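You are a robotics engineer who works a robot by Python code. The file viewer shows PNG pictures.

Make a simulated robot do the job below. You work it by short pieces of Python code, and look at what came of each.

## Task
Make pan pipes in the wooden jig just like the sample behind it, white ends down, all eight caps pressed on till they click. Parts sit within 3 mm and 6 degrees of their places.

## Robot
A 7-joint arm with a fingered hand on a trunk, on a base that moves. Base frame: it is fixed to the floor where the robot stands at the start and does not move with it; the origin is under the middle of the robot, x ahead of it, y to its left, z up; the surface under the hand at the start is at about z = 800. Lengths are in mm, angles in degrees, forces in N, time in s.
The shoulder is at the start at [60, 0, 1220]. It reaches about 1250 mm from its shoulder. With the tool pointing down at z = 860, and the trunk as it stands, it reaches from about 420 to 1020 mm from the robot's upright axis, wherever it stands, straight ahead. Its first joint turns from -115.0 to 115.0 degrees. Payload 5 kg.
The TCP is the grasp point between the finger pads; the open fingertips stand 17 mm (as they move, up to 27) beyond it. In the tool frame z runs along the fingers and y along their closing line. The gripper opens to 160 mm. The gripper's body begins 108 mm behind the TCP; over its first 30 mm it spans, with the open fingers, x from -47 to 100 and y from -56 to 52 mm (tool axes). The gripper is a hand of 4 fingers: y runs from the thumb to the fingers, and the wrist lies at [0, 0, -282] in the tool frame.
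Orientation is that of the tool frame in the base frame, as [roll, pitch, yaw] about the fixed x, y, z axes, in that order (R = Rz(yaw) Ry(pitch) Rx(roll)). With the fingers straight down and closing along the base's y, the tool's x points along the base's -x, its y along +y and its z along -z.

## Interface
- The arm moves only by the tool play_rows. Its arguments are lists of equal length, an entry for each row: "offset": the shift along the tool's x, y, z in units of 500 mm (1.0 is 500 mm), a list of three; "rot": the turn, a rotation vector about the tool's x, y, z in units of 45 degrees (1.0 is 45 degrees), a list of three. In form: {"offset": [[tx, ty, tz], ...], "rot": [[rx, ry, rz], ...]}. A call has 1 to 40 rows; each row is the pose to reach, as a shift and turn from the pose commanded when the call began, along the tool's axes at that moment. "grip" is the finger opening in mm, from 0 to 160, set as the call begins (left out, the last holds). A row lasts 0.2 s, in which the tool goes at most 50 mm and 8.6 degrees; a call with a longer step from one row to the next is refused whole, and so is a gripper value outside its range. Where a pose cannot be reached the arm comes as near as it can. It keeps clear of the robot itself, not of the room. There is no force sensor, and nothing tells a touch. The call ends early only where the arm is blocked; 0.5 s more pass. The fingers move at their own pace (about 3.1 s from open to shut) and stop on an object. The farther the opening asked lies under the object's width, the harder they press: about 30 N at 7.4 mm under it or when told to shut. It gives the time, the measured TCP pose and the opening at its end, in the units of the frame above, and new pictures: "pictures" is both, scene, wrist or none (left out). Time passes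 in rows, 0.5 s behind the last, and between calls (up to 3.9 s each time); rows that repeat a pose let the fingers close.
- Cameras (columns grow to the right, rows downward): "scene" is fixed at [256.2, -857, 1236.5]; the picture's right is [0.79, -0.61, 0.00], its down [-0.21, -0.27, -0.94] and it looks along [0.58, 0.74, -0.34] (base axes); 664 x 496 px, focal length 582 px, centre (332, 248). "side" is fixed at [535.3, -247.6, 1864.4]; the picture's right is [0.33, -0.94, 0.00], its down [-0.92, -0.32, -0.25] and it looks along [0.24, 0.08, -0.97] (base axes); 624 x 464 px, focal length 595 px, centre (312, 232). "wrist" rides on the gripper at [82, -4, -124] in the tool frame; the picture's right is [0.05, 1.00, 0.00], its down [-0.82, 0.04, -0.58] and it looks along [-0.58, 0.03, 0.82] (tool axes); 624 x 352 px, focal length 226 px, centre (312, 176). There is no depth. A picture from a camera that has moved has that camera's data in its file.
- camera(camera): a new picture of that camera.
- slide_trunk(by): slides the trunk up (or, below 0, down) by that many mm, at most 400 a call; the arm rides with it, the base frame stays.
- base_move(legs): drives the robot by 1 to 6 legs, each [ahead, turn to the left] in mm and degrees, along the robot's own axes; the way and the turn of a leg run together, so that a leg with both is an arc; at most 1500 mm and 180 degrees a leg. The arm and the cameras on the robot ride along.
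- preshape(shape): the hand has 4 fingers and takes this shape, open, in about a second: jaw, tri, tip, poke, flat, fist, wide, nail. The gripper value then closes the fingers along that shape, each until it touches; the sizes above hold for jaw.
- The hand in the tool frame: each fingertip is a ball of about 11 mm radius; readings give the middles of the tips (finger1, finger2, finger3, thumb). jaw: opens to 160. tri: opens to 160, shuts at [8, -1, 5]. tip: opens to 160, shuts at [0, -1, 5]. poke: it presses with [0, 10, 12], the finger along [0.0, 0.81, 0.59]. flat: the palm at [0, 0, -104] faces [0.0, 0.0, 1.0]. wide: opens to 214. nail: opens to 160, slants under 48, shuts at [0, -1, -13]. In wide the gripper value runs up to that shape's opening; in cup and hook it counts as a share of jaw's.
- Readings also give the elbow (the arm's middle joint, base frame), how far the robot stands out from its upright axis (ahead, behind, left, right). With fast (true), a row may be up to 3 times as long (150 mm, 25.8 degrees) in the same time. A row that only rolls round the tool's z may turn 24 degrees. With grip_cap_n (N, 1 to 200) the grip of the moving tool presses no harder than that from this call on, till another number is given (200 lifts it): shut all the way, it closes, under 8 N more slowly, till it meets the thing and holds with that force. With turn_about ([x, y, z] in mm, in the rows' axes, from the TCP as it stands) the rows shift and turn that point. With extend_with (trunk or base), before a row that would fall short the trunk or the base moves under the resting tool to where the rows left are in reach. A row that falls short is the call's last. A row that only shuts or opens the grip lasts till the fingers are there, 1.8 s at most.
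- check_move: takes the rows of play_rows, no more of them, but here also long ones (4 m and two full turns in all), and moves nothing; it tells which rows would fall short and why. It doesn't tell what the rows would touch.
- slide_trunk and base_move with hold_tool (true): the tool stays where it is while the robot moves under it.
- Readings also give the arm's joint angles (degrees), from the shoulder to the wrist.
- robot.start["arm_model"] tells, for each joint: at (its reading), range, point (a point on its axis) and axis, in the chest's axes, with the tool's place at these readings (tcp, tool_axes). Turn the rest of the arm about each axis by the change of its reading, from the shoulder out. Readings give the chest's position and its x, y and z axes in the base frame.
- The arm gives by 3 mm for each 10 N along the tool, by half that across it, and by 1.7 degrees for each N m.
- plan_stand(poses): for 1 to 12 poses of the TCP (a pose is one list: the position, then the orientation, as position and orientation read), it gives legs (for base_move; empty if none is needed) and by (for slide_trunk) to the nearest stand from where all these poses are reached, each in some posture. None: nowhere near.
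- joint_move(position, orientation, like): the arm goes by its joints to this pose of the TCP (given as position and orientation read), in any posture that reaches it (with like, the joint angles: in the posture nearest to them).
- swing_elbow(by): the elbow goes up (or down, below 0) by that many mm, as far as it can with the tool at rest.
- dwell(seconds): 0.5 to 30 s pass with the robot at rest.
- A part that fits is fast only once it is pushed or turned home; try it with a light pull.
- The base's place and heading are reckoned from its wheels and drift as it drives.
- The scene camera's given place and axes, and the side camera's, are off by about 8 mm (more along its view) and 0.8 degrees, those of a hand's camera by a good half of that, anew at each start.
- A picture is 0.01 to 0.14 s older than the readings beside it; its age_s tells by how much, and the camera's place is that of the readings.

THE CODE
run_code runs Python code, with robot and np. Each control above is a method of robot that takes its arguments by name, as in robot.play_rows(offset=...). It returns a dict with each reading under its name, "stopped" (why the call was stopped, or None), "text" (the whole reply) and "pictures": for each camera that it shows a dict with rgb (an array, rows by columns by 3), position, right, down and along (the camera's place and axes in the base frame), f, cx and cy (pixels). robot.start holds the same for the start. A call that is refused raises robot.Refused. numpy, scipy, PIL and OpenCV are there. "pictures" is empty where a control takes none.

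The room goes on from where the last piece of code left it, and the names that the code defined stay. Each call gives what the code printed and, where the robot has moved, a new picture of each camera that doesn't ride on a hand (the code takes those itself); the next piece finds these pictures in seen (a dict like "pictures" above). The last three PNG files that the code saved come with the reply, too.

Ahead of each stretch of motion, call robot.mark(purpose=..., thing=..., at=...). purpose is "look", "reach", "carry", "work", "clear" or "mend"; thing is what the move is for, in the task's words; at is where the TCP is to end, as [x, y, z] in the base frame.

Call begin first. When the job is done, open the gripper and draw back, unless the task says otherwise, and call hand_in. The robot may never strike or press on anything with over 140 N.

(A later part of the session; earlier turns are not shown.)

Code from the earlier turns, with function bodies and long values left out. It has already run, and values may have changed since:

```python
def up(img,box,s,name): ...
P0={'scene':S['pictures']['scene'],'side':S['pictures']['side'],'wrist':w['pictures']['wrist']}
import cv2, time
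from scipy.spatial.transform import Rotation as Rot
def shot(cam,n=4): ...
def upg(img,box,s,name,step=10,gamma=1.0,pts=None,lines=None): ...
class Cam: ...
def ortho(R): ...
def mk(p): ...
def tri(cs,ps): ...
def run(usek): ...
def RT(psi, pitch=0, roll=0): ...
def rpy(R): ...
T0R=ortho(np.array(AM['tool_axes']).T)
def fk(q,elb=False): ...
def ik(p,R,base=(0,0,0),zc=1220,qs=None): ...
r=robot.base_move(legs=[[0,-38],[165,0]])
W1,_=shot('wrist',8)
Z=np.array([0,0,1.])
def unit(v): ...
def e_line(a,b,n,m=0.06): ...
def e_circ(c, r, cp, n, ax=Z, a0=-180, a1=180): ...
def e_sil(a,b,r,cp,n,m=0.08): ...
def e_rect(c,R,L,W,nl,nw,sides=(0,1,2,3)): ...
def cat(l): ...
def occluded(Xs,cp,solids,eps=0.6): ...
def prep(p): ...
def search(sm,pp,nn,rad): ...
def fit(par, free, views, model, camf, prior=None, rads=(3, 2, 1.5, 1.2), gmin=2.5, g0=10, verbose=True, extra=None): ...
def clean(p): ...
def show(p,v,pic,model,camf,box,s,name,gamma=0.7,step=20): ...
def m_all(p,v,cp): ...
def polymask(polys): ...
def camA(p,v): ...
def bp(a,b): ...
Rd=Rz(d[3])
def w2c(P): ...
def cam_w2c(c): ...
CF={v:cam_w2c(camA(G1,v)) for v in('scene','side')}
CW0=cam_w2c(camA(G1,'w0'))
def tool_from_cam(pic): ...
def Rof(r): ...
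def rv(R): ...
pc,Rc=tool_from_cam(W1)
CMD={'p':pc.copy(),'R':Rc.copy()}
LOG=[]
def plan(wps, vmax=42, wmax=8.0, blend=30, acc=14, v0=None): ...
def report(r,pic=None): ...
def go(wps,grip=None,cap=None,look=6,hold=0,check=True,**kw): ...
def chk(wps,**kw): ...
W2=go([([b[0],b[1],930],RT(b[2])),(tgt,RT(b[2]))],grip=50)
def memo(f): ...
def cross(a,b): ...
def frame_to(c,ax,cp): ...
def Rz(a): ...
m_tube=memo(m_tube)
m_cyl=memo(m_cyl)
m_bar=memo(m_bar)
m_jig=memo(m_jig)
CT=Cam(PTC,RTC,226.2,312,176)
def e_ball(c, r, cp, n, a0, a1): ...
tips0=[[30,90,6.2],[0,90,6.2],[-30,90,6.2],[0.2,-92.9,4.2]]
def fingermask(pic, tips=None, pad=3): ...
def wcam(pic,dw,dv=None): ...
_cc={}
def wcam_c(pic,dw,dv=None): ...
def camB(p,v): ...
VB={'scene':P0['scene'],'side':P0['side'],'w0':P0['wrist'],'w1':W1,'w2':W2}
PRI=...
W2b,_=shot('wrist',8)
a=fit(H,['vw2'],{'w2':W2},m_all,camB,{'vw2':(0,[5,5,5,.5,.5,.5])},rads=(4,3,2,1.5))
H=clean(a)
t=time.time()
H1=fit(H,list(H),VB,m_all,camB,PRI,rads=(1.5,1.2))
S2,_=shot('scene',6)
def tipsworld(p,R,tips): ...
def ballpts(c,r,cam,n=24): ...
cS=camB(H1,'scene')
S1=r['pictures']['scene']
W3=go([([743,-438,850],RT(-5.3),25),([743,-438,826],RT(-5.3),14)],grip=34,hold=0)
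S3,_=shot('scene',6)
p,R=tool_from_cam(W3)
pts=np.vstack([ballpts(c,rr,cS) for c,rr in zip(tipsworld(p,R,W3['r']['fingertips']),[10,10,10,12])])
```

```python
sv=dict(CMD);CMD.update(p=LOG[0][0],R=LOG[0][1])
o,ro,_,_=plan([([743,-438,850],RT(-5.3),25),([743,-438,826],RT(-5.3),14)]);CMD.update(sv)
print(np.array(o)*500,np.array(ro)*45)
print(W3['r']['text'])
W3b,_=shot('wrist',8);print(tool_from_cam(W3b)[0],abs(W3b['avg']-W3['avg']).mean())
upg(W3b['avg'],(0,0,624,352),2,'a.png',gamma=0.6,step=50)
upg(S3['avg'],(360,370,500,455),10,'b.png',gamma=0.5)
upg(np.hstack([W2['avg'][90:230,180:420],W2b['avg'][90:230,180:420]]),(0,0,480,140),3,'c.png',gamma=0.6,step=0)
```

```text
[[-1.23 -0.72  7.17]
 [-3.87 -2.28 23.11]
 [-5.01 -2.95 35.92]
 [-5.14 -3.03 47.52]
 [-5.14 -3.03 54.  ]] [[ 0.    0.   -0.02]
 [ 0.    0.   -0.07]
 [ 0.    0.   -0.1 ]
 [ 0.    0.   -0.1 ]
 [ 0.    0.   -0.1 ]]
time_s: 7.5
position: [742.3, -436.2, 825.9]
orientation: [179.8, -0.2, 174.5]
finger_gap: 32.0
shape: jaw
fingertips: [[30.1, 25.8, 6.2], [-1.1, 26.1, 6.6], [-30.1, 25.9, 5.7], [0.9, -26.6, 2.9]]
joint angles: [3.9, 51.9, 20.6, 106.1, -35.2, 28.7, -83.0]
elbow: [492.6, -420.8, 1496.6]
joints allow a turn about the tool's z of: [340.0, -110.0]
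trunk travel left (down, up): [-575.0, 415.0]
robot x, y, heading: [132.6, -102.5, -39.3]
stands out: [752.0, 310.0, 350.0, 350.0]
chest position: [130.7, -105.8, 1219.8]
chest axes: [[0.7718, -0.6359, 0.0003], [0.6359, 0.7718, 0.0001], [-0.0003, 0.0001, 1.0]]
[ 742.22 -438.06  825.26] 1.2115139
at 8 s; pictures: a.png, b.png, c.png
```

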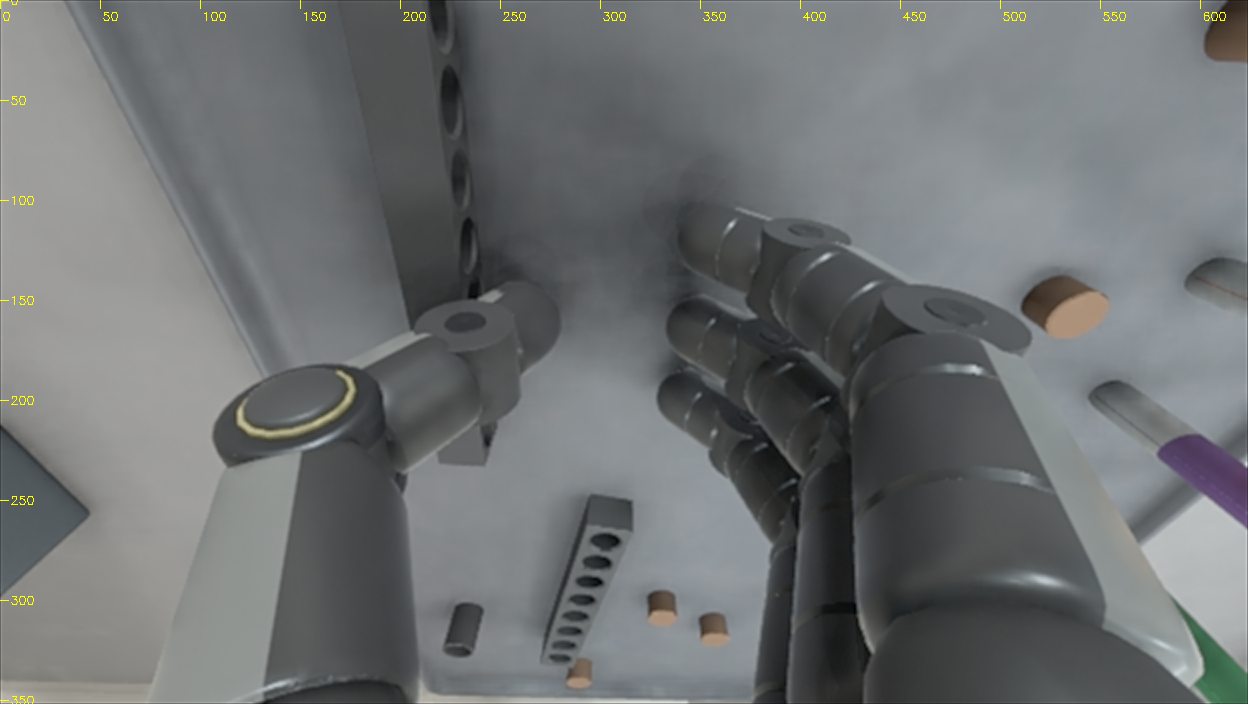

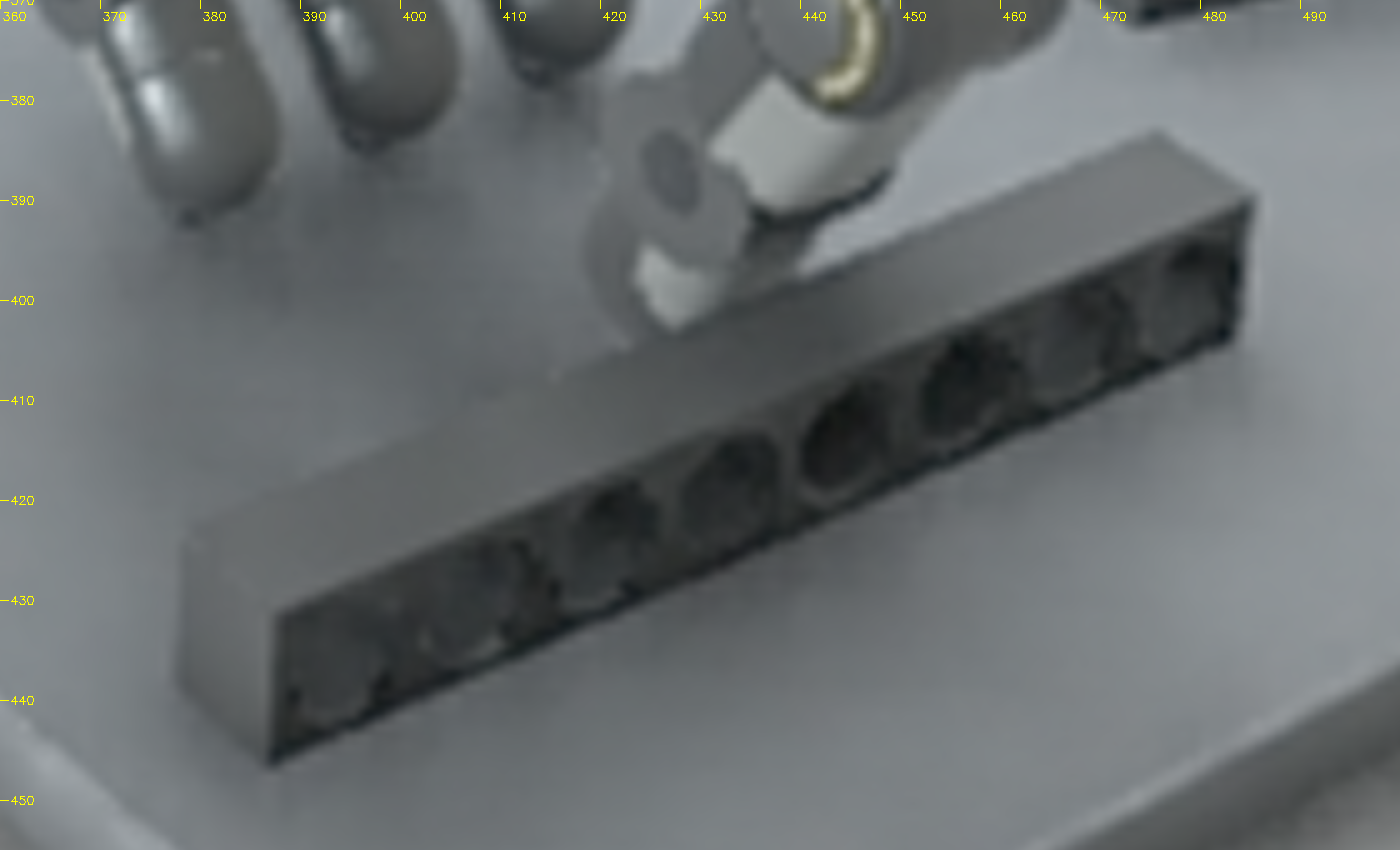

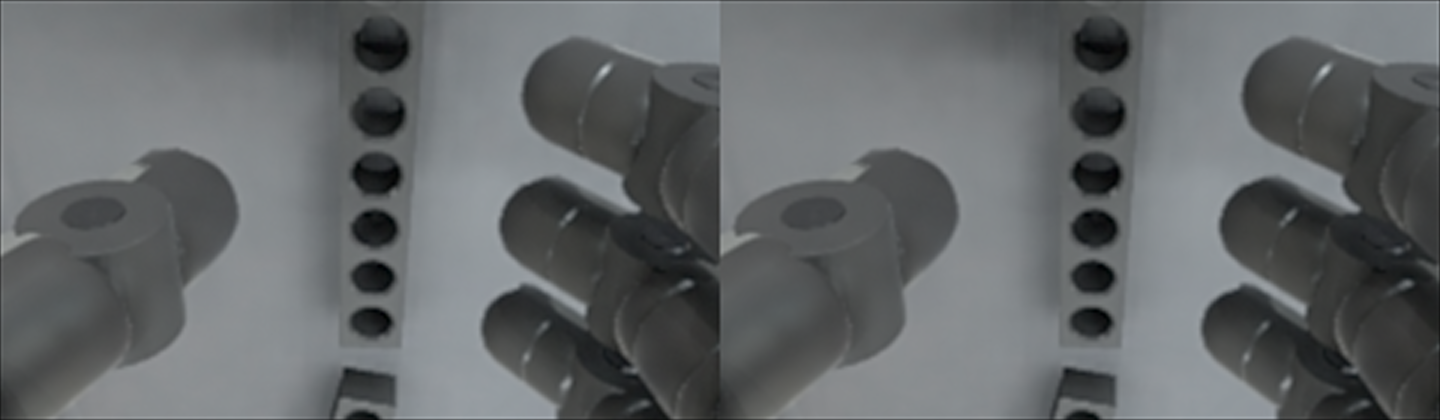

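```python
Hc=clean(H1)
def m_side(p,v,cp):
    b=p['b'];R=Rz(b[2])@Rot.from_euler('x',90,degrees=True).as_matrix();L,W,Hh,pt,rh=p['BD']
    c=np.array([b[0],b[1],float(p['z0'])+W/2])-R[:,2]*Hh/2
    l,s=m_bar(c,R,p['BD'],cp);l=list(l);s=list(s)
    l+=[e_circ(c+R[:,0]*pt*(i-3.5),rh+.5,cp,10,R[:,2]) for i in range(8)]
    return (*cat(l),s)
def m_rest(p,v,cp,tubes=range(8),caps=range(8),sps=(0,1),bars=(1,),jig=True):
    l=[];s=[];z0=float(p['z0'])
    def add(a): l.extend(a[0]);s.extend(a[1])
    for i in tubes: add(m_tube([*p['txy'][i],z0],Z,p['tL'][i],float(p['rt']),cp,band=float(p['band'])))
    for i in caps: add(m_cyl([*p['cxy'][i],z0],Z,p['cap'][0],p['cap'][1],cp))
    for i in sps: add(m_cyl([*p['sxy'][i],z0],Z,p['sp'][0],p['sp'][1],cp))
    for i in bars: add(m_bar([*p['bar'][i][:2],z0],Rz(p['bar'][i][2]),p['BD'],cp))
    if jig: add(m_jig(p['jig'],p['zj'],p['JD']))
    return (*cat(l),s)
VB['w3']=W3;Hc['vw3']=np.zeros(6)
a=fit(Hc,['vw3'],{'w3':W3},m_rest,camB,{'vw3':(0,[2,2,2,.3,.3,.3])},rads=(4,3,2,1.5));print(a['vw3'],a['_sd']['vw3']);Hc=clean(a)
c1=cS.atz((387.5,431.2),808.7+22);c2=cS.atz((485.5,389.7),808.7+22);print(c1,c2)
yaw=np.degrees(np.arctan2(*(c2-c1)[1::-1]));cc=(c1+c2)/2+Rz(yaw)@[0,8,0]
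Hc['b']=np.array([cc[0],cc[1],yaw]);print(Hc['b'])
a=fit(Hc,['b'],{'w3':W3,'scene':S3},m_side,camB,rads=(3,2,1.5));print(a['b'])
show(a,'w3',W3,m_side,camB,(150,0,350,250),4,'a.png',gamma=.5)
show(a,'scene',S3,m_side,camB,(360,370,500,455),8,'b.png',gamma=.5)
```

```text
{'w3': (316, 0.22)}
[ 0.33  1.65  0.4   0.1  -0.14 -0.19] [0.07 0.12 0.12 0.04 0.04 0.03]
[ 643.04 -487.84  830.7 ] [ 795.31 -508.14  830.7 ]
[ 720.23 -490.06   -7.59]
{'w3': (35, 1.15), 'scene': (149, 0.34)}
[ 720.92 -488.87   -7.19]
at 8 s; pictures: a.png, b.png
```

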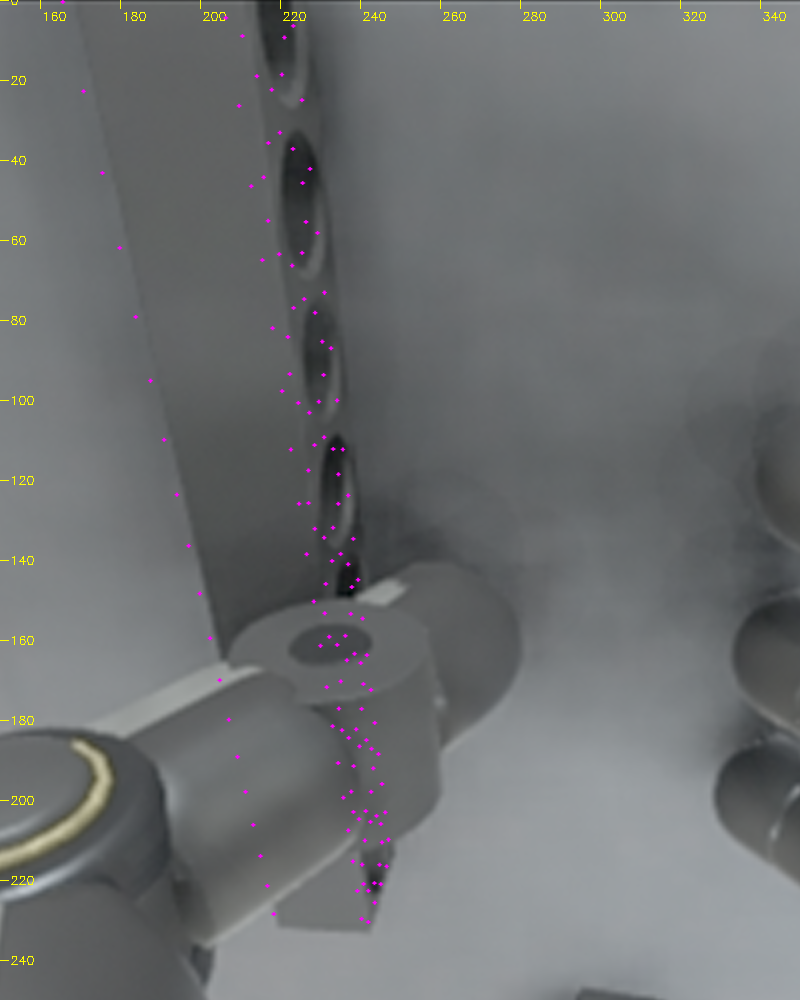

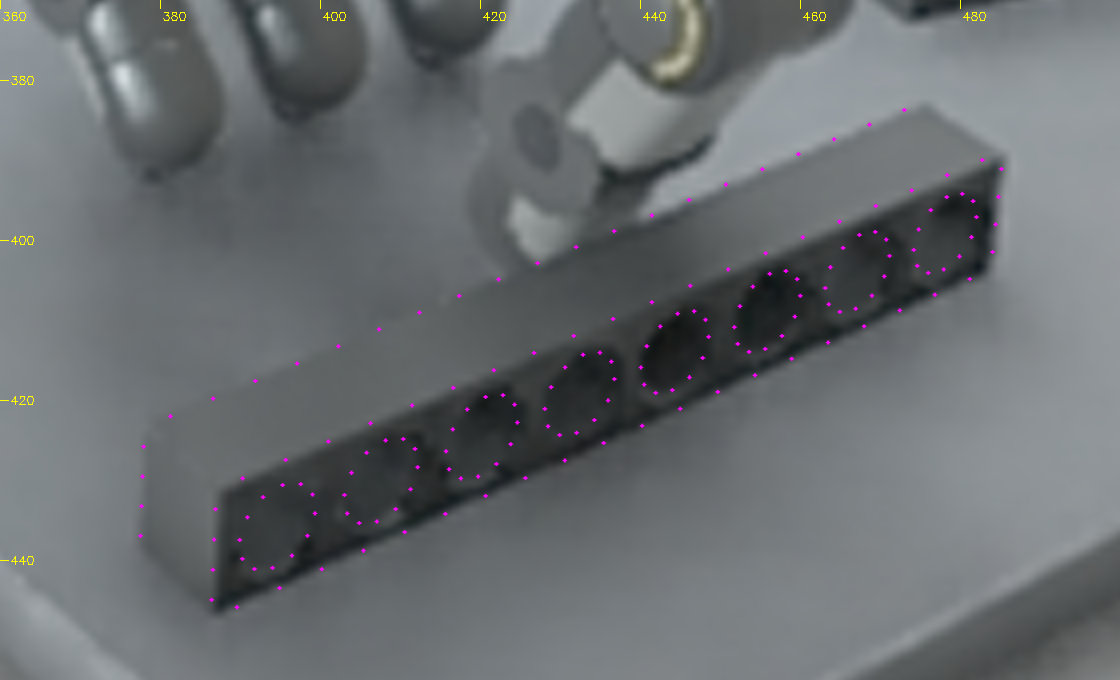

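```python
bc=np.array([720.7,-493.0]);by=-7.2
robot.mark(purpose='mend',thing='lower bar',at=[bc[0],bc[1],827])
W4=go([([743,-437,862],RT(-5.3),20,14),([bc[0],bc[1],862],RT(by),25,8),([bc[0],bc[1],854],RT(by),14)])
W4['mask']=fingermask(W4);VB['w4']=W4;Hc=clean(a);Hc['vw4']=np.zeros(6)
a=fit(Hc,['vw4'],{'w4':W4},m_rest,camB,{'vw4':(0,[2,2,2,.3,.3,.3])},rads=(4,3,2,1.5));print(a['vw4'])
a=fit(clean(a),['b'],{'w4':W4},m_side,camB,rads=(3,2,1.5));print(a['b']);Hc=clean(a)
show(a,'w4',W4,m_side,camB,(150,0,470,300),3.5,'a.png',gamma=.5)
```

```text
rows 6 t=9.4 gap=33.9 stopped=None | cmd [ 720.7 -493.   854. ] | read-cmd [-1.   0.9  1.6] [-0.07  0.21  0.3 ] | cam-cmd [-0.22  2.44  0.85] [0.07 0.03 0.41]
  tips [[30.2, 27.9, 6.2], [-0.6, 28.2, 6.5], [-30.8, 28.5, 5.6], [0.0, -30.1, 4.2]] q [10.4, 49.8, 22.5, 105.6, -34.0, 31.5, -88.1] chest [131.1, -106.0, 1220.0]
{'w4': (261, 0.25)}
[-0.44 -0.68 -0.17 -0.01 -0.11 -0.25]
{'w4': (59, 0.57)}
[ 721.78 -488.23   -7.41]
at 9 s; pictures: scene, side, a.png
```

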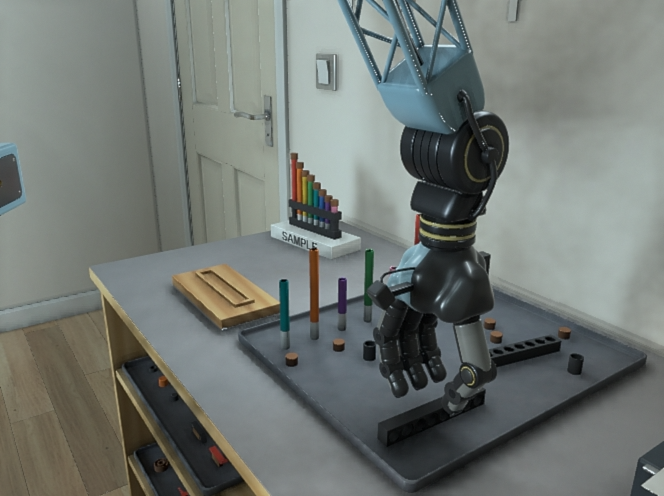

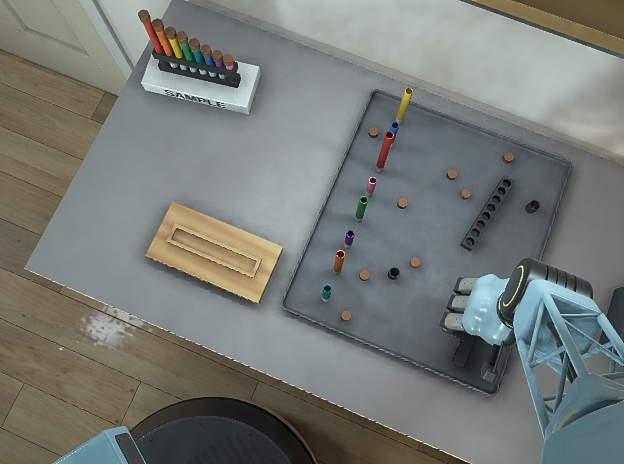

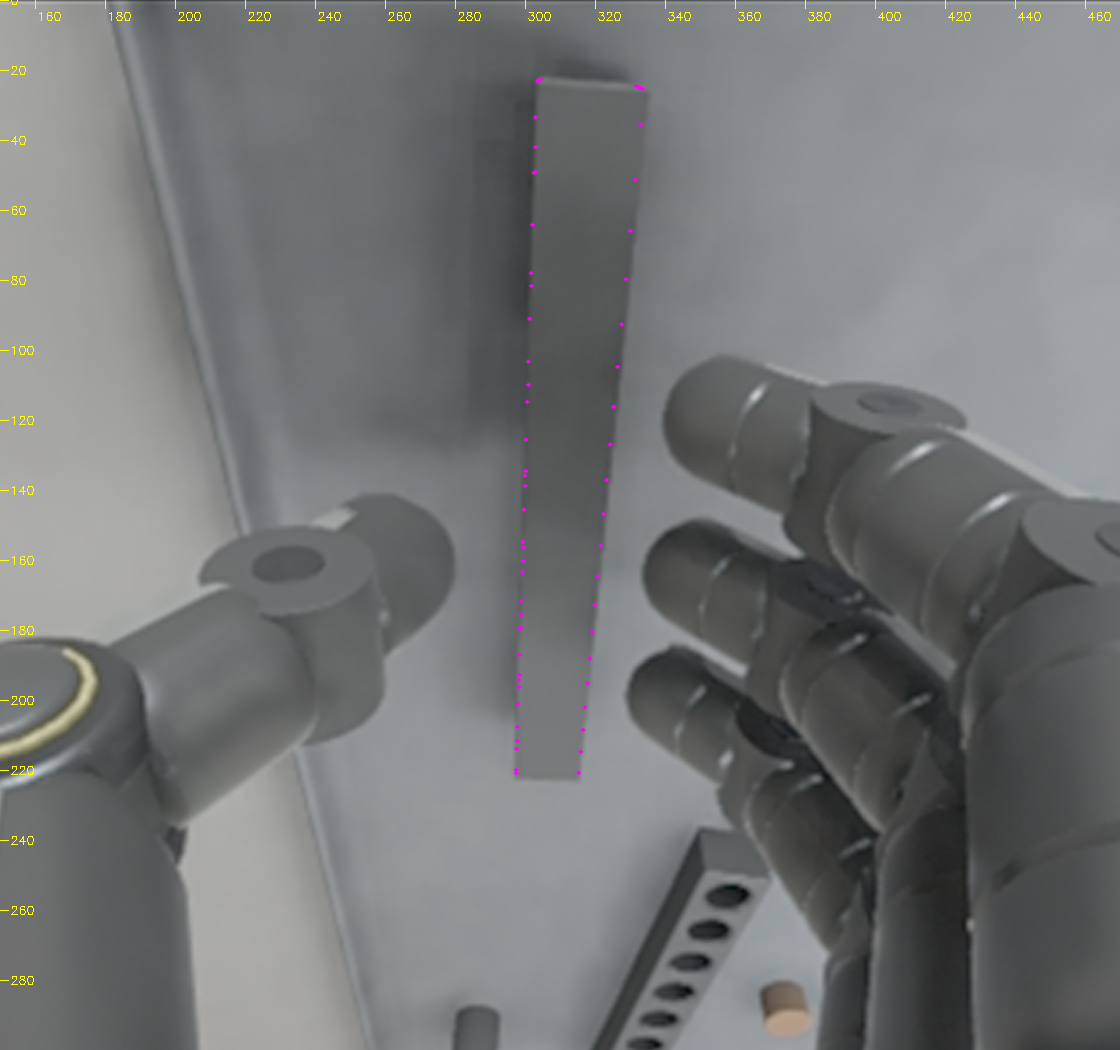

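```python
bc=np.array([721.5,-491.0,807]);by=-7.4;ey=Rz(by)@[0,1,0];Rb=RT(by)
def bp_(y,z): return bc+ey*y+Z*z
robot.mark(purpose='mend',thing='lower bar',at=list(bp_(19,42)))
W5=go([(bp_(0,20),Rb,12,3),(bp_(7,20.5),Rb,6,3),(bp_(17,30),Rb,6,4),(bp_(27,36),Rb,6,4),(bp_(37,38),Rb,6,2),(bp_(34,44),Rb,8,3),(bp_(20,44),Rb,12)])
W5['mask']=fingermask(W5)
upg(W5['avg'],(150,0,470,300),3.5,'a.png',gamma=.5)
```

```text
rows 12 t=12.2 gap=33.9 stopped=None | cmd [ 724.08 -471.17  851.  ] | read-cmd [-0.88  1.87  1.2 ] [ 0.1  -0.01 -0.1 ] | cam-cmd [0.71 0.96 0.19] [ 0.06 -0.    0.04]
  tips [[30.2, 27.9, 6.2], [-0.6, 28.2, 6.5], [-30.8, 28.5, 5.6], [0.0, -30.1, 4.2]] q [8.3, 49.4, 21.8, 106.9, -34.0, 30.3, -85.5] chest [131.3, -106.1, 1220.0]
at 12 s; pictures: scene, side, a.png
```

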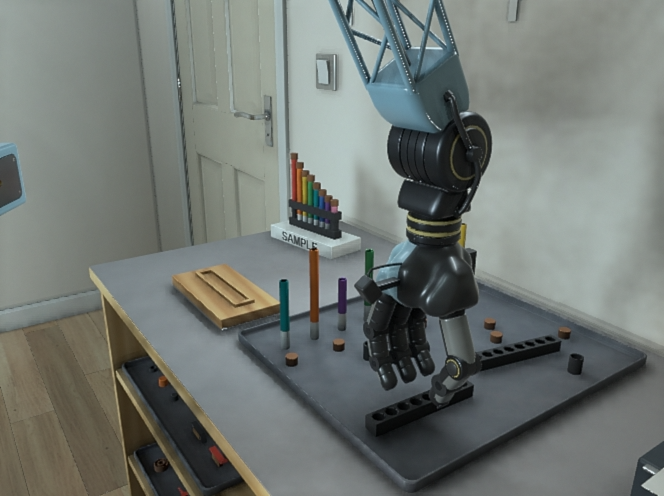

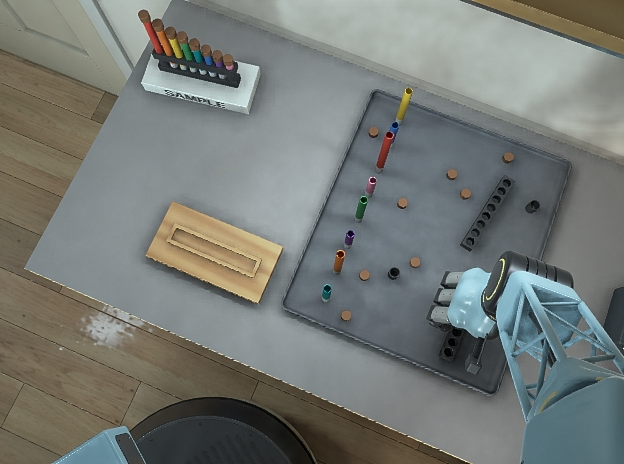

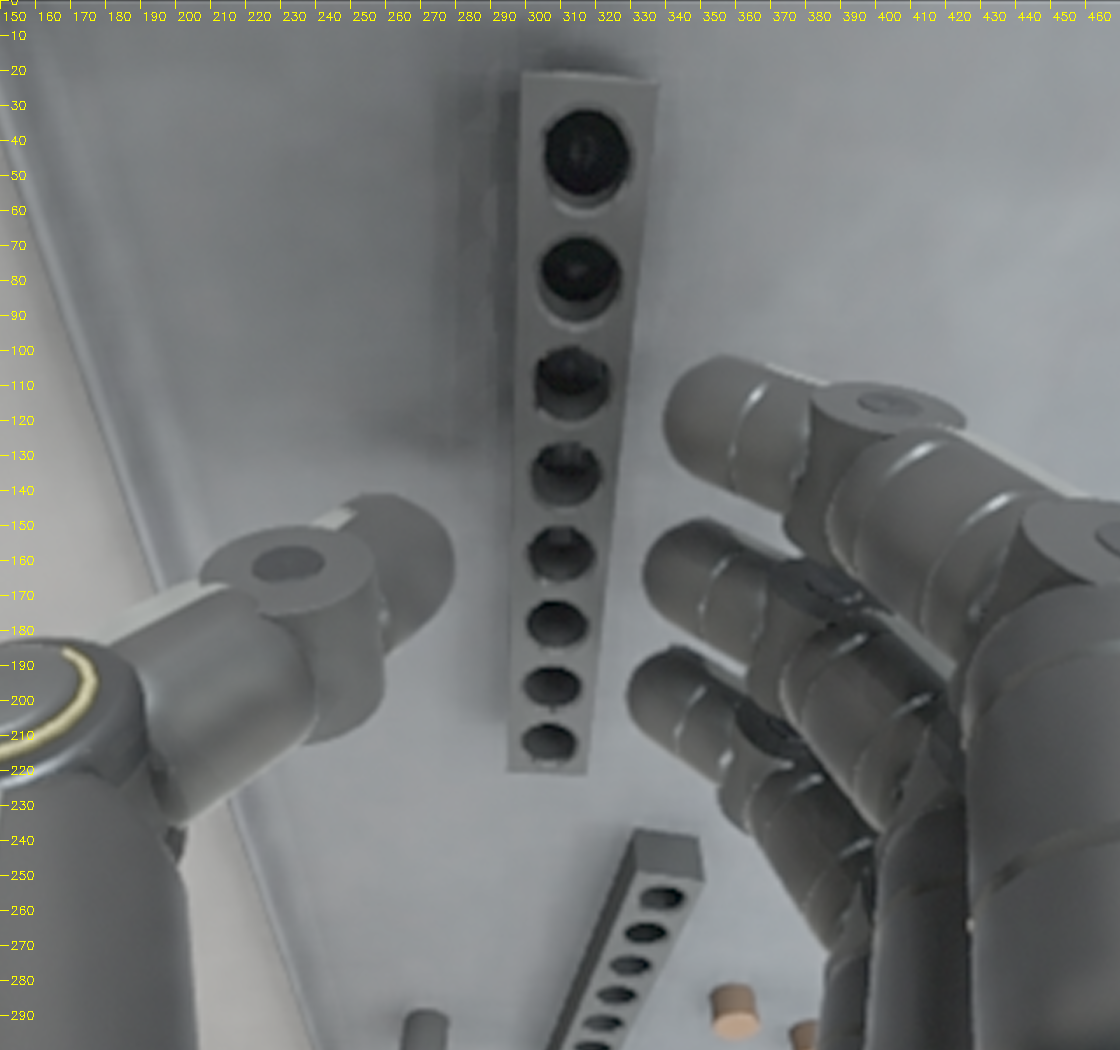

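```python
def tcam(p,R,dw):
    c=CT.mod(np.asarray(dw,float));return Cam(p+R@c.pos,R@c.R,c.f,c.cx,c.cy)
def vpose(pic,dv):
    p,R=pic['cmd'];return p+dv[:3],Rot.from_rotvec(np.radians(dv[3:6])).as_matrix()@R
def camC(p,v):
    if v[0]=='S' or v=='scene': return CF['scene'].mod(p['dscene'])
    if v[0]=='D' or v=='side': return CF['side'].mod(p['dside'])
    if v=='w0': return CW0.mod(p['dw0'])
    key=(v,p['dw'].tobytes(),p['v'+v].tobytes())
    if key not in _cc:
        if len(_cc)>5000:_cc.clear()
        _cc[key]=tcam(*vpose(VB[v],p['v'+v]),p['dw'])
    return _cc[key]
W1['cmd']=(pc.copy(),Rc.copy());VB['w5']=W5
J=dict(Hc)
for v in['w1','w2','w3','w4']:
    pp_,RR=tool_from_cam(VB[v]);dv=Hc['v'+v];pp_=pp_+dv[:3];RR=Rot.from_rotvec(np.radians(dv[3:])).as_matrix()@RR
    J['v'+v]=np.r_[pp_-VB[v]['cmd'][0],rv(RR@VB[v]['cmd'][1].T)];print(v,J['v'+v])
J['vw5']=J['vw4'].copy();J['b1']=np.array([724.5,-468.5,-8.])
def m_J(p,v,cp):
    if v in('scene','side','w0','w1','w2'): return m_all(p,v,cp)
    X_,T_,s=m_rest(p,v,cp)
    if v=='w5':
        l,s2=m_bar([*p['b1'][:2],float(p['z0'])],Rz(p['b1'][2]),p['BD'],cp);X_,T_=cat([(X_,T_)]+l);s=s+s2
    return X_,T_,s
a=fit(J,['vw5','b1'],{'w5':W5},m_J,camC,{'vw5':(J['vw4'],[1,1,1,.3,.3,.3])},rads=(4,3,2,1.5));print(a['vw5'],a['b1']);J=clean(a)
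def ex(p):
    c=CT.mod(p['dw']);r=list((c.proj(np.array([0,0,5.2]))-[306.75,163])/[0.5,1.5])
    V=np.array([p['v'+v] for v in VB if v[0]=='w' and v!='w0']);r+=list(((V-V.mean(0))/[.3,.3,.5,.1,.1,.2]).ravel())
    Rm=np.array([np.r_[np.array(VB[v]['r']['position'])-VB[v]['cmd'][0],rv(Rof(VB[v]['r'])@VB[v]['cmd'][1].T)] for v in VB if 'r' in VB[v]])
    r+=list((V.mean(0)-Rm.mean(0))/[.4,.4,.4,.07,.07,.07])
    return np.array(r)
PRI={'dscene':(0,[8,8,9,.8,.8,.8]),'dside':(0,[8,8,9,.8,.8,.8]),'dw0':(0,[6,6,6,.6,.6,.6]),'dw':(0,[2.7,2.7,4,.3,.3,.3])}
fr=[k for k in J if k!='b']
J1=fit(J,fr,VB,m_J,camC,PRI,rads=(1.5,1.2),extra=ex)
for k in fr: print(k,J1[k].round(2).tolist(), J1['_sd'][k].round(2).tolist() if J1[k].size<8 else '')
p,R=vpose(W5,J1['vw5']);print('bar in tool',R.T@(np.r_[J1['b1'][:2],J1['z0']]-p),rv(R.T@RT(J1['b1'][2])))
```

```text
w1 [ 0.16 -0.43  0.24 -0.08  0.12  0.1 ]
w2 [-0.65  1.94 -0.56  0.24  0.05 -0.12]
w3 [-0.45  1.59 -0.33  0.16  0.02 -0.33]
w4 [-0.66  1.76  0.67  0.06 -0.08  0.16]
{'w5': (446, 0.27)}
[-0.13  1.98  0.78  0.08 -0.13 -0.12] [ 724.45 -466.02   -7.93]
{'scene': (996, 0.18), 'side': (990, 0.22), 'w0': (680, 0.18), 'w1': (551, 0.24), 'w2': (478, 0.21), 'w3': (315, 0.18), 'w4': (261, 0.23), 'w5': (443, 0.25)}
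dscene [7.71, -0.78, 6.75, -0.06, -0.18, -0.11] [2.17, 1.73, 1.67, 0.03, 0.18, 0.07]
dside [3.02, -4.61, 5.97, -0.0, -0.02, -0.24] [1.28, 1.82, 2.5, 0.08, 0.07, 0.18]
dw [3.63, 1.37, 5.9, -0.11, -0.18, -0.28] [0.43, 0.9, 1.8, 0.07, 0.12, 0.16]
z0 806.28 1.92
txy [[947.05, -253.93], [740.26, -235.42], [1050.07, -263.48], [843.67, -244.69], [688.54, -230.81], [998.35, -259.02], [791.94, -240.05], [895.18, -249.6]] 
tL [160.55, 144.34, 128.14, 120.45, 106.51, 95.07, 83.53, 80.09] 
rt 6.54 0.03
band 29.61 0.09
cxy [[669.06, -273.75], [747.06, -284.36], [796.19, -363.82], [896.58, -313.55], [1015.28, -223.97], [977.89, -386.01], [948.71, -419.09], [1041.94, -478.16]] 
cap [11.89, 8.68] [0.06, 0.03]
sxy [[764.14, -332.87], [959.24, -540.86]] [[1.07, 0.59], [1.18, 0.93]]
sp [22.6, 8.85] [0.13, 0.06]
bar [[744.95, -434.62, -5.2], [924.71, -465.95, -16.61]] [[0.95, 0.52, 0.19], [1.11, 0.81, 0.19]]
BD [155.68, 21.79, 16.62, 18.96, 6.76] [0.36, 0.07, 0.07, 0.04, 0.03]
jig [706.82, -17.03, 84.6] [1.75, 1.06, 0.19]
zj 823.77 1.92
JD [219.25, 109.73, 6.5, 157.77, 24.13, 169.26, 35.53] [0.54, 0.28, 0.17, 0.52, 0.16, 0.61, 0.17]
dw0 [-3.17, 1.95, 4.01, -0.1, 0.18, -0.2] [1.36, 1.85, 2.19, 0.04, 0.11, 0.15]
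vw1 [-0.65, 1.14, 1.05, -0.01, 0.17, 0.13] [0.45, 0.47, 0.56, 0.08, 0.09, 0.07]
vw2 [-1.49, 1.81, 0.17, 0.25, 0.25, -0.08] [0.41, 0.42, 0.42, 0.08, 0.07, 0.07]
vw3 [-1.23, 1.46, 0.38, 0.14, 0.24, -0.29] [0.41, 0.42, 0.44, 0.08, 0.07, 0.07]
vw4 [-1.43, 1.55, 1.36, 0.08, 0.12, 0.21] [0.43, 0.43, 0.45, 0.08, 0.08, 0.08]
vw5 [-0.9, 1.83, 1.52, 0.09, 0.08, -0.08] [0.41, 0.42, 0.43, 0.08, 0.07, 0.07]
b1 [726.11, -466.68, -7.81] [0.94, 0.53, 0.19]
bar in tool [-2.64  2.96 46.25] [ 0.07 -0.09  0.33]
at 12 s; pictures: none, as the robot has not moved
```

```python
def grip(g,cap=None,look=6,n=1):
    a={} if cap is None else {'grip_cap_n':cap}
    r=robot.play_rows(offset=[[0,0,0]]*n,rot=[[0,0,0]]*n,grip=g,**a)
    pic=None
    if look:
        pic,_=shot('wrist',look);pic['cmd']=(CMD['p'].copy(),CMD['R'].copy());pic['r']=r
    report(r,pic);return pic if look else r
t=CMD['p']+CMD['R']@[-2.6,2.8,0];Rb=RT(-7.75)
robot.mark(purpose='reach',thing='lower bar',at=[t[0],t[1],825])
W6=go([([t[0],t[1],843],Rb,10,4),([t[0],t[1],825],Rb,10)])
upg(W6['avg'],(200,0,440,260),4,'a.png',gamma=0.5)
S6,_=shot('scene',6);upg(S6['avg'],(350,350,490,445),9,'b.png',gamma=0.5)
```

```text
rows 4 t=13.3 gap=33.9 stopped=None | cmd [ 727.01 -468.72  825.  ] | read-cmd [-1.31  1.12  0.3 ] [0.11 0.09 0.15] | cam-cmd [ 0.33  2.22 -0.25] [-0.02 -0.03  0.29]
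  tips [[30.2, 27.9, 6.2], [-0.6, 28.2, 6.5], [-30.8, 28.5, 5.6], [0.0, -30.1, 4.2]] q [6.8, 51.8, 20.3, 106.1, -35.0, 28.4, -84.3] chest [131.4, -105.9, 1220.0]
at 13 s; pictures: scene, side, a.png, b.png
```

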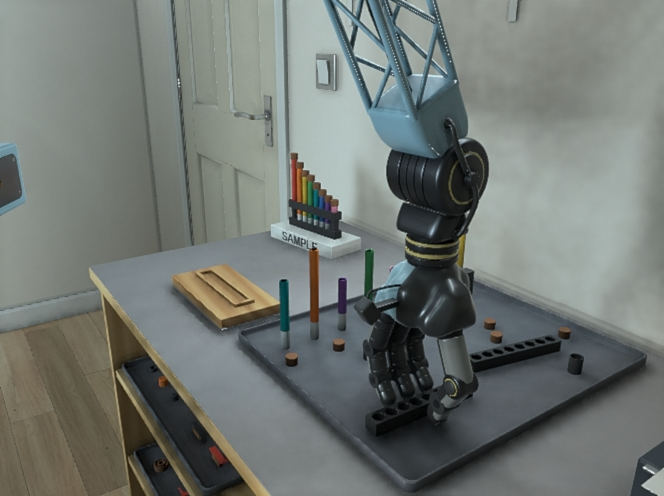

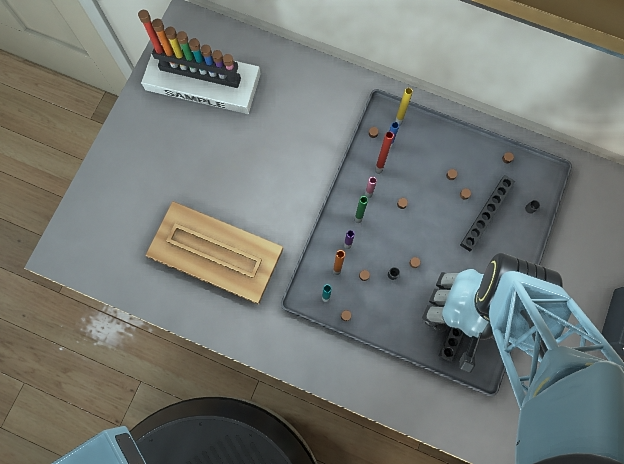

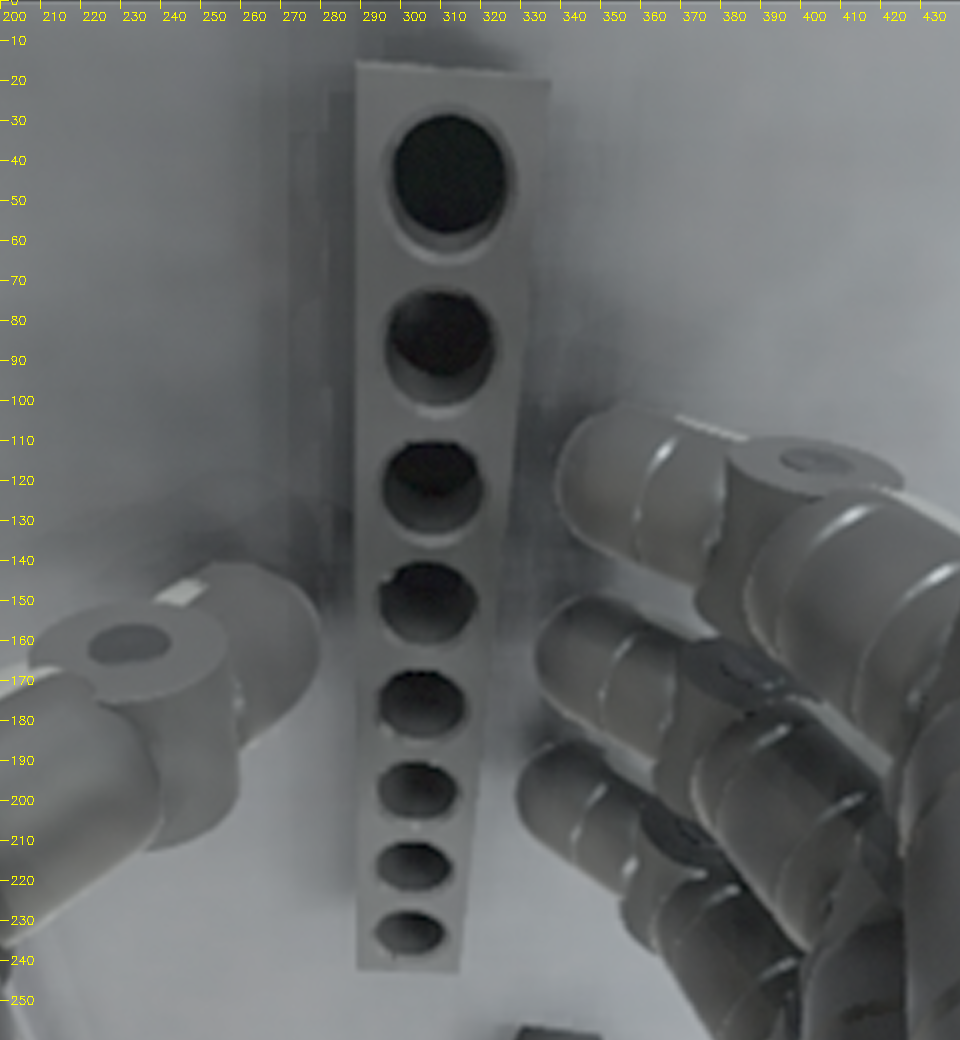

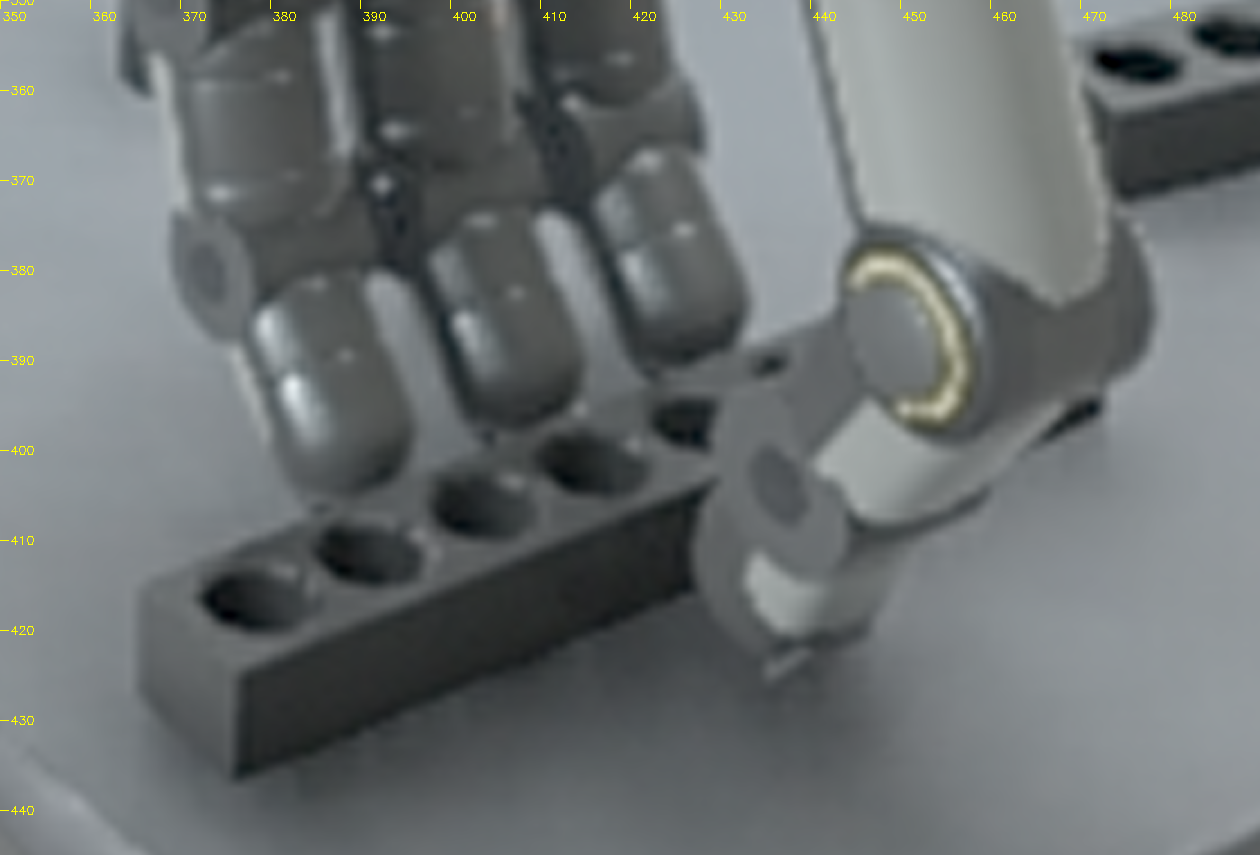

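```python
cS=camC(J1,'scene');cD=camC(J1,'side')
bR=Rz(J1['b1'][2]);b0=np.r_[J1['b1'][:2],J1['z0']]
for px,y in[((388.2,397.6),28),((407,390.7),28),((426,383.5),28),((437.5,412.5),-30)]:
    v=cS.ray(px);n=bR[:,1];t=(y-(cS.pos-b0)@n)/(v@n);print(bR.T@(cS.pos+t*v-b0))
def hole_profile(): pass
J2=clean(J1);VB['w6']=W6;W6['mask']=fingermask(W6);J2['vw6']=J2['vw3'].copy()
def m_b1(p,v,cp):
    l,s=m_bar([*p['b1'][:2],float(p['z0'])],Rz(p['b1'][2]),p['BD'],cp);return (*cat(l),s)
a=fit(J2,['vw6'],{'w6':W6},m_b1,camC,{'vw6':(J2['vw3'],[1,1,1,.15,.15,.3])},rads=(3,2,1.5));print(a['vw6'])
p,R=vpose(W6,a['vw6']);print('bar in tool',R.T@(b0-p),rv(R.T@RT(J1['b1'][2])))
c=camC(a,'w6')
for px in[(298.3,43),(326.8,43.5),(312.5,28.7),(312,58.2),(296.3,43),(328.8,44)]: print(bR.T@(c.atz(px,J1['z0']+16)-b0),bR.T@(c.atz(px,J1['z0'])-b0))
```

```text
[-30.17  28.    13.85]
[-0.24 28.   13.42]
[31.28 28.   13.33]
[ -0.95 -30.    16.14]
{'w6': (139, 0.35)}
[-1.49  2.15  0.82  0.13  0.12  0.23]
bar in tool [-0.64 -0.07 19.54] [ 0.11 -0.13  0.29]
[-67.32  -6.55  16.  ] [-65.94  -7.35   0.  ]
[-67.9    6.93  16.  ] [-66.6    7.87   0.  ]
[-73.37  -0.18  16.  ] [-72.78  -0.16   0.  ]
[-61.27   0.29  16.  ] [-59.11   0.38   0.  ]
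[-67.27  -7.5   16.  ] [-65.88  -8.42   0.  ]
[-67.75   7.89  16.  ] [-66.43   8.96   0.  ]
at 13 s; pictures: none, as the robot has not moved
```

```python
robot.mark(purpose='reach',thing='lower bar',at=list(CMD['p']-Z*1))
W7=go([(CMD['p']-Z*1.0,Rb)],grip=12,cap=12,hold=3)
DW=J1['dw'].copy();CTc=CT.mod(DW)
def camT(p,v): return CTc
def Rv(d): return Rot.from_rotvec(np.radians(d)).as_matrix()
F=np.diag([-1.,1,-1])   # tool frame -> z-up object frame
BD=np.array([155.8,21.9,16.3,18.97,6.85])
def m_hbar(p,v,cp):
    h=p['h'];l,s=m_bar(h[:3],Rv(h[3:])@F,BD,cp);return (*cat(l),s)
def held_bar(pic,h0,pri=[3,3,1.5,1.5,1.5,2]):
    pic['mask']=fingermask(pic,pad=0)
    a=fit({'h':h0},['h'],{'w':pic},m_hbar,camT,{'h':(h0,pri)},rads=(3,2,1.5,1.2));print('held bar',a['h'],a['_sd']['h']);return a
print('before');a6=held_bar(W6,np.array([-.6,0,19.5,0,0,0.3]))
print('after');a=held_bar(W7,np.array([-.6,0,18.5,0,0,0.3]))
show(a,'w',W7,m_hbar,camT,(200,0,440,260),4,'a.png',gamma=.5)
```

```text
rows 4 t=14.5 gap=18.3 stopped=None | cmd [ 727.01 -468.72  824.  ] | read-cmd [-1.51  0.12  0.7 ] [0.11 0.09 0.15] | cam-cmd [ 0.28  1.69 -0.66] [-0.01  0.04  0.41]
  tips [[29.1, 18.3, 5.9], [-0.4, 18.8, 6.5], [-30.2, 19.5, 6.5], [0.0, -20.5, 4.4]] q [6.8, 51.9, 20.3, 106.0, -35.0, 28.5, -84.3] chest [131.2, -105.9, 1220.0]
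before
{'w': (136, 0.25)}
held bar [-0.7  -0.02 19.27 -0.11  0.04  0.34] [0.07 0.25 0.13 0.93 0.12 0.04]
after
{'w': (131, 0.26)}
held bar [ 0.03  0.39 18.35 -0.09  0.25  0.5 ] [0.06 0.26 0.12 0.97 0.12 0.04]
at 15 s; pictures: scene, side, a.png
```

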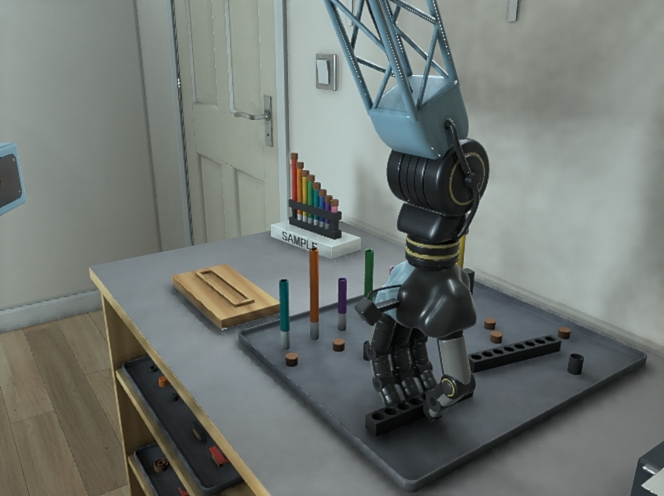

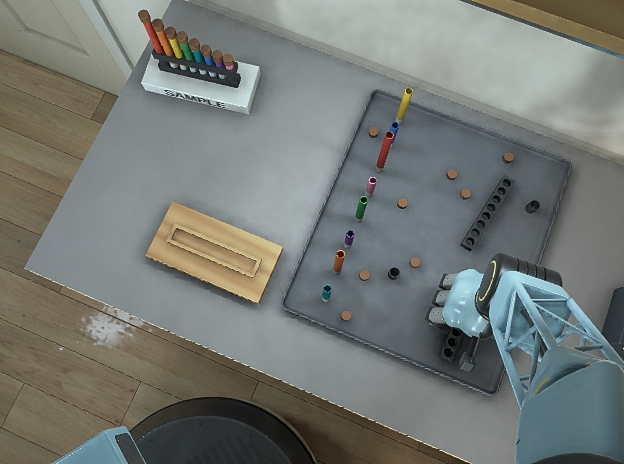

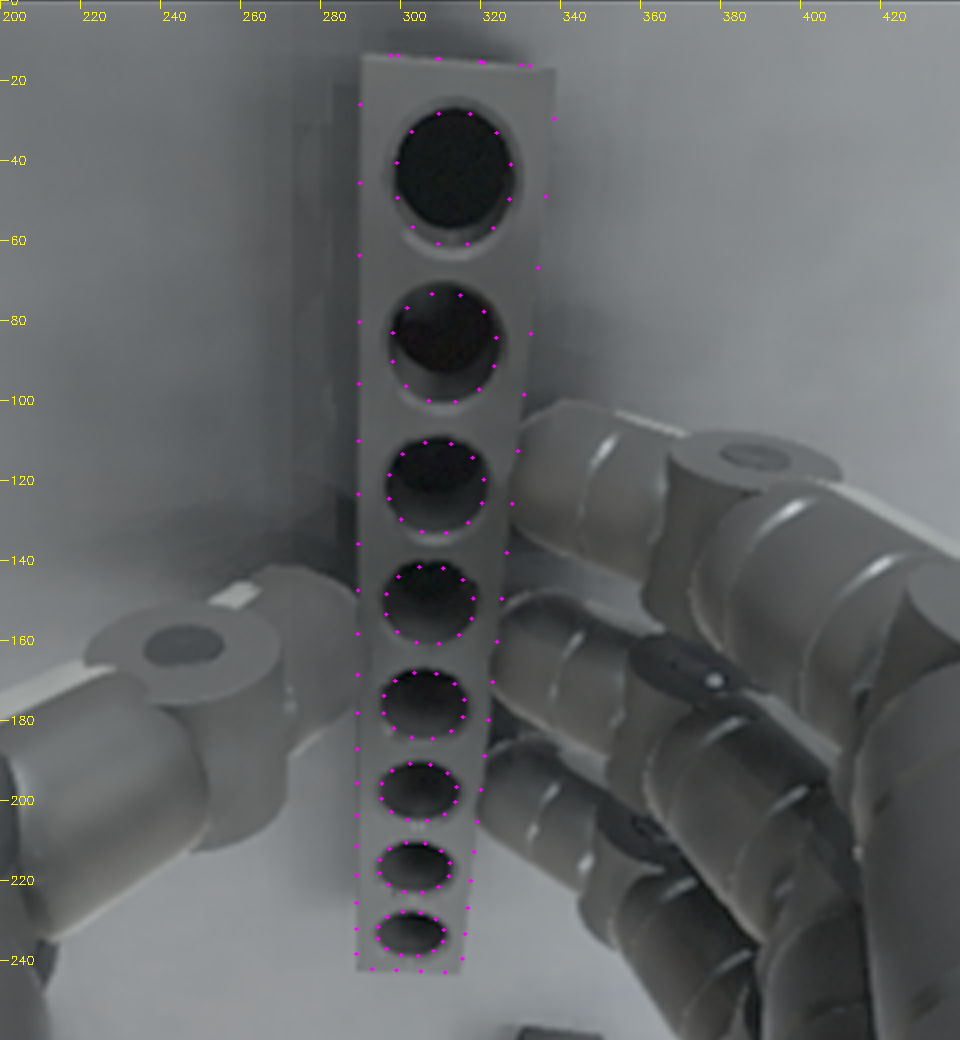

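```python
hb=a['h'].copy()
jg=J1['jig'];off=np.array([-1.2,1.7,0.6])
Rj=RT(jg[2]+0.4)
tj=np.array([jg[0],jg[1],862])-off*[1,1,0]
wps=[(CMD['p']+Z*45,Rb,22,20),([715,-400,995],RT(12),None,60),([700,-130,1000],RT(68),None,60),([tj[0],tj[1],915],Rj,None,25),(tj,Rj,25)]
chk(wps)
robot.mark(purpose='carry',thing='lower bar',at=[tj[0],tj[1],845])
W8=go(wps)
a=held_bar(W8,hb)
upg(W8['avg'],(0,0,624,352),2,'a.png',gamma=0.7,step=50)
```

```text
20 every row is in reach
fingertips at the last pose, as now bent (base frame): [[685.0, -46.0, 858.0], [688.0, -16.0, 858.0], [690.0, 14.0, 858.0], [728.0, -20.0, 860.0]]
rows 20 t=19.1 gap=17.9 stopped=None | cmd [708.02 -18.73 862.  ] | read-cmd [-0.92  0.53  0.2 ] [ 0.12  0.19 -0.1 ] | cam-cmd [-0.56  0.5   0.41] [ 0.22  0.06 -0.01]
  tips [[29.1, 18.3, 5.9], [-0.4, 18.8, 6.5], [-30.2, 19.5, 6.5], [-0.3, -21.6, 4.3]] q [-21.1, 48.8, 38.1, 120.8, -60.2, 32.2, -110.0] chest [131.3, -105.8, 1220.0]
{'w': (132, 0.26)}
held bar [-0.23 -0.14 18.41  0.88  0.38  0.44] [0.07 0.26 0.12 0.96 0.12 0.05]
at 19 s; pictures: scene, side, a.png
```

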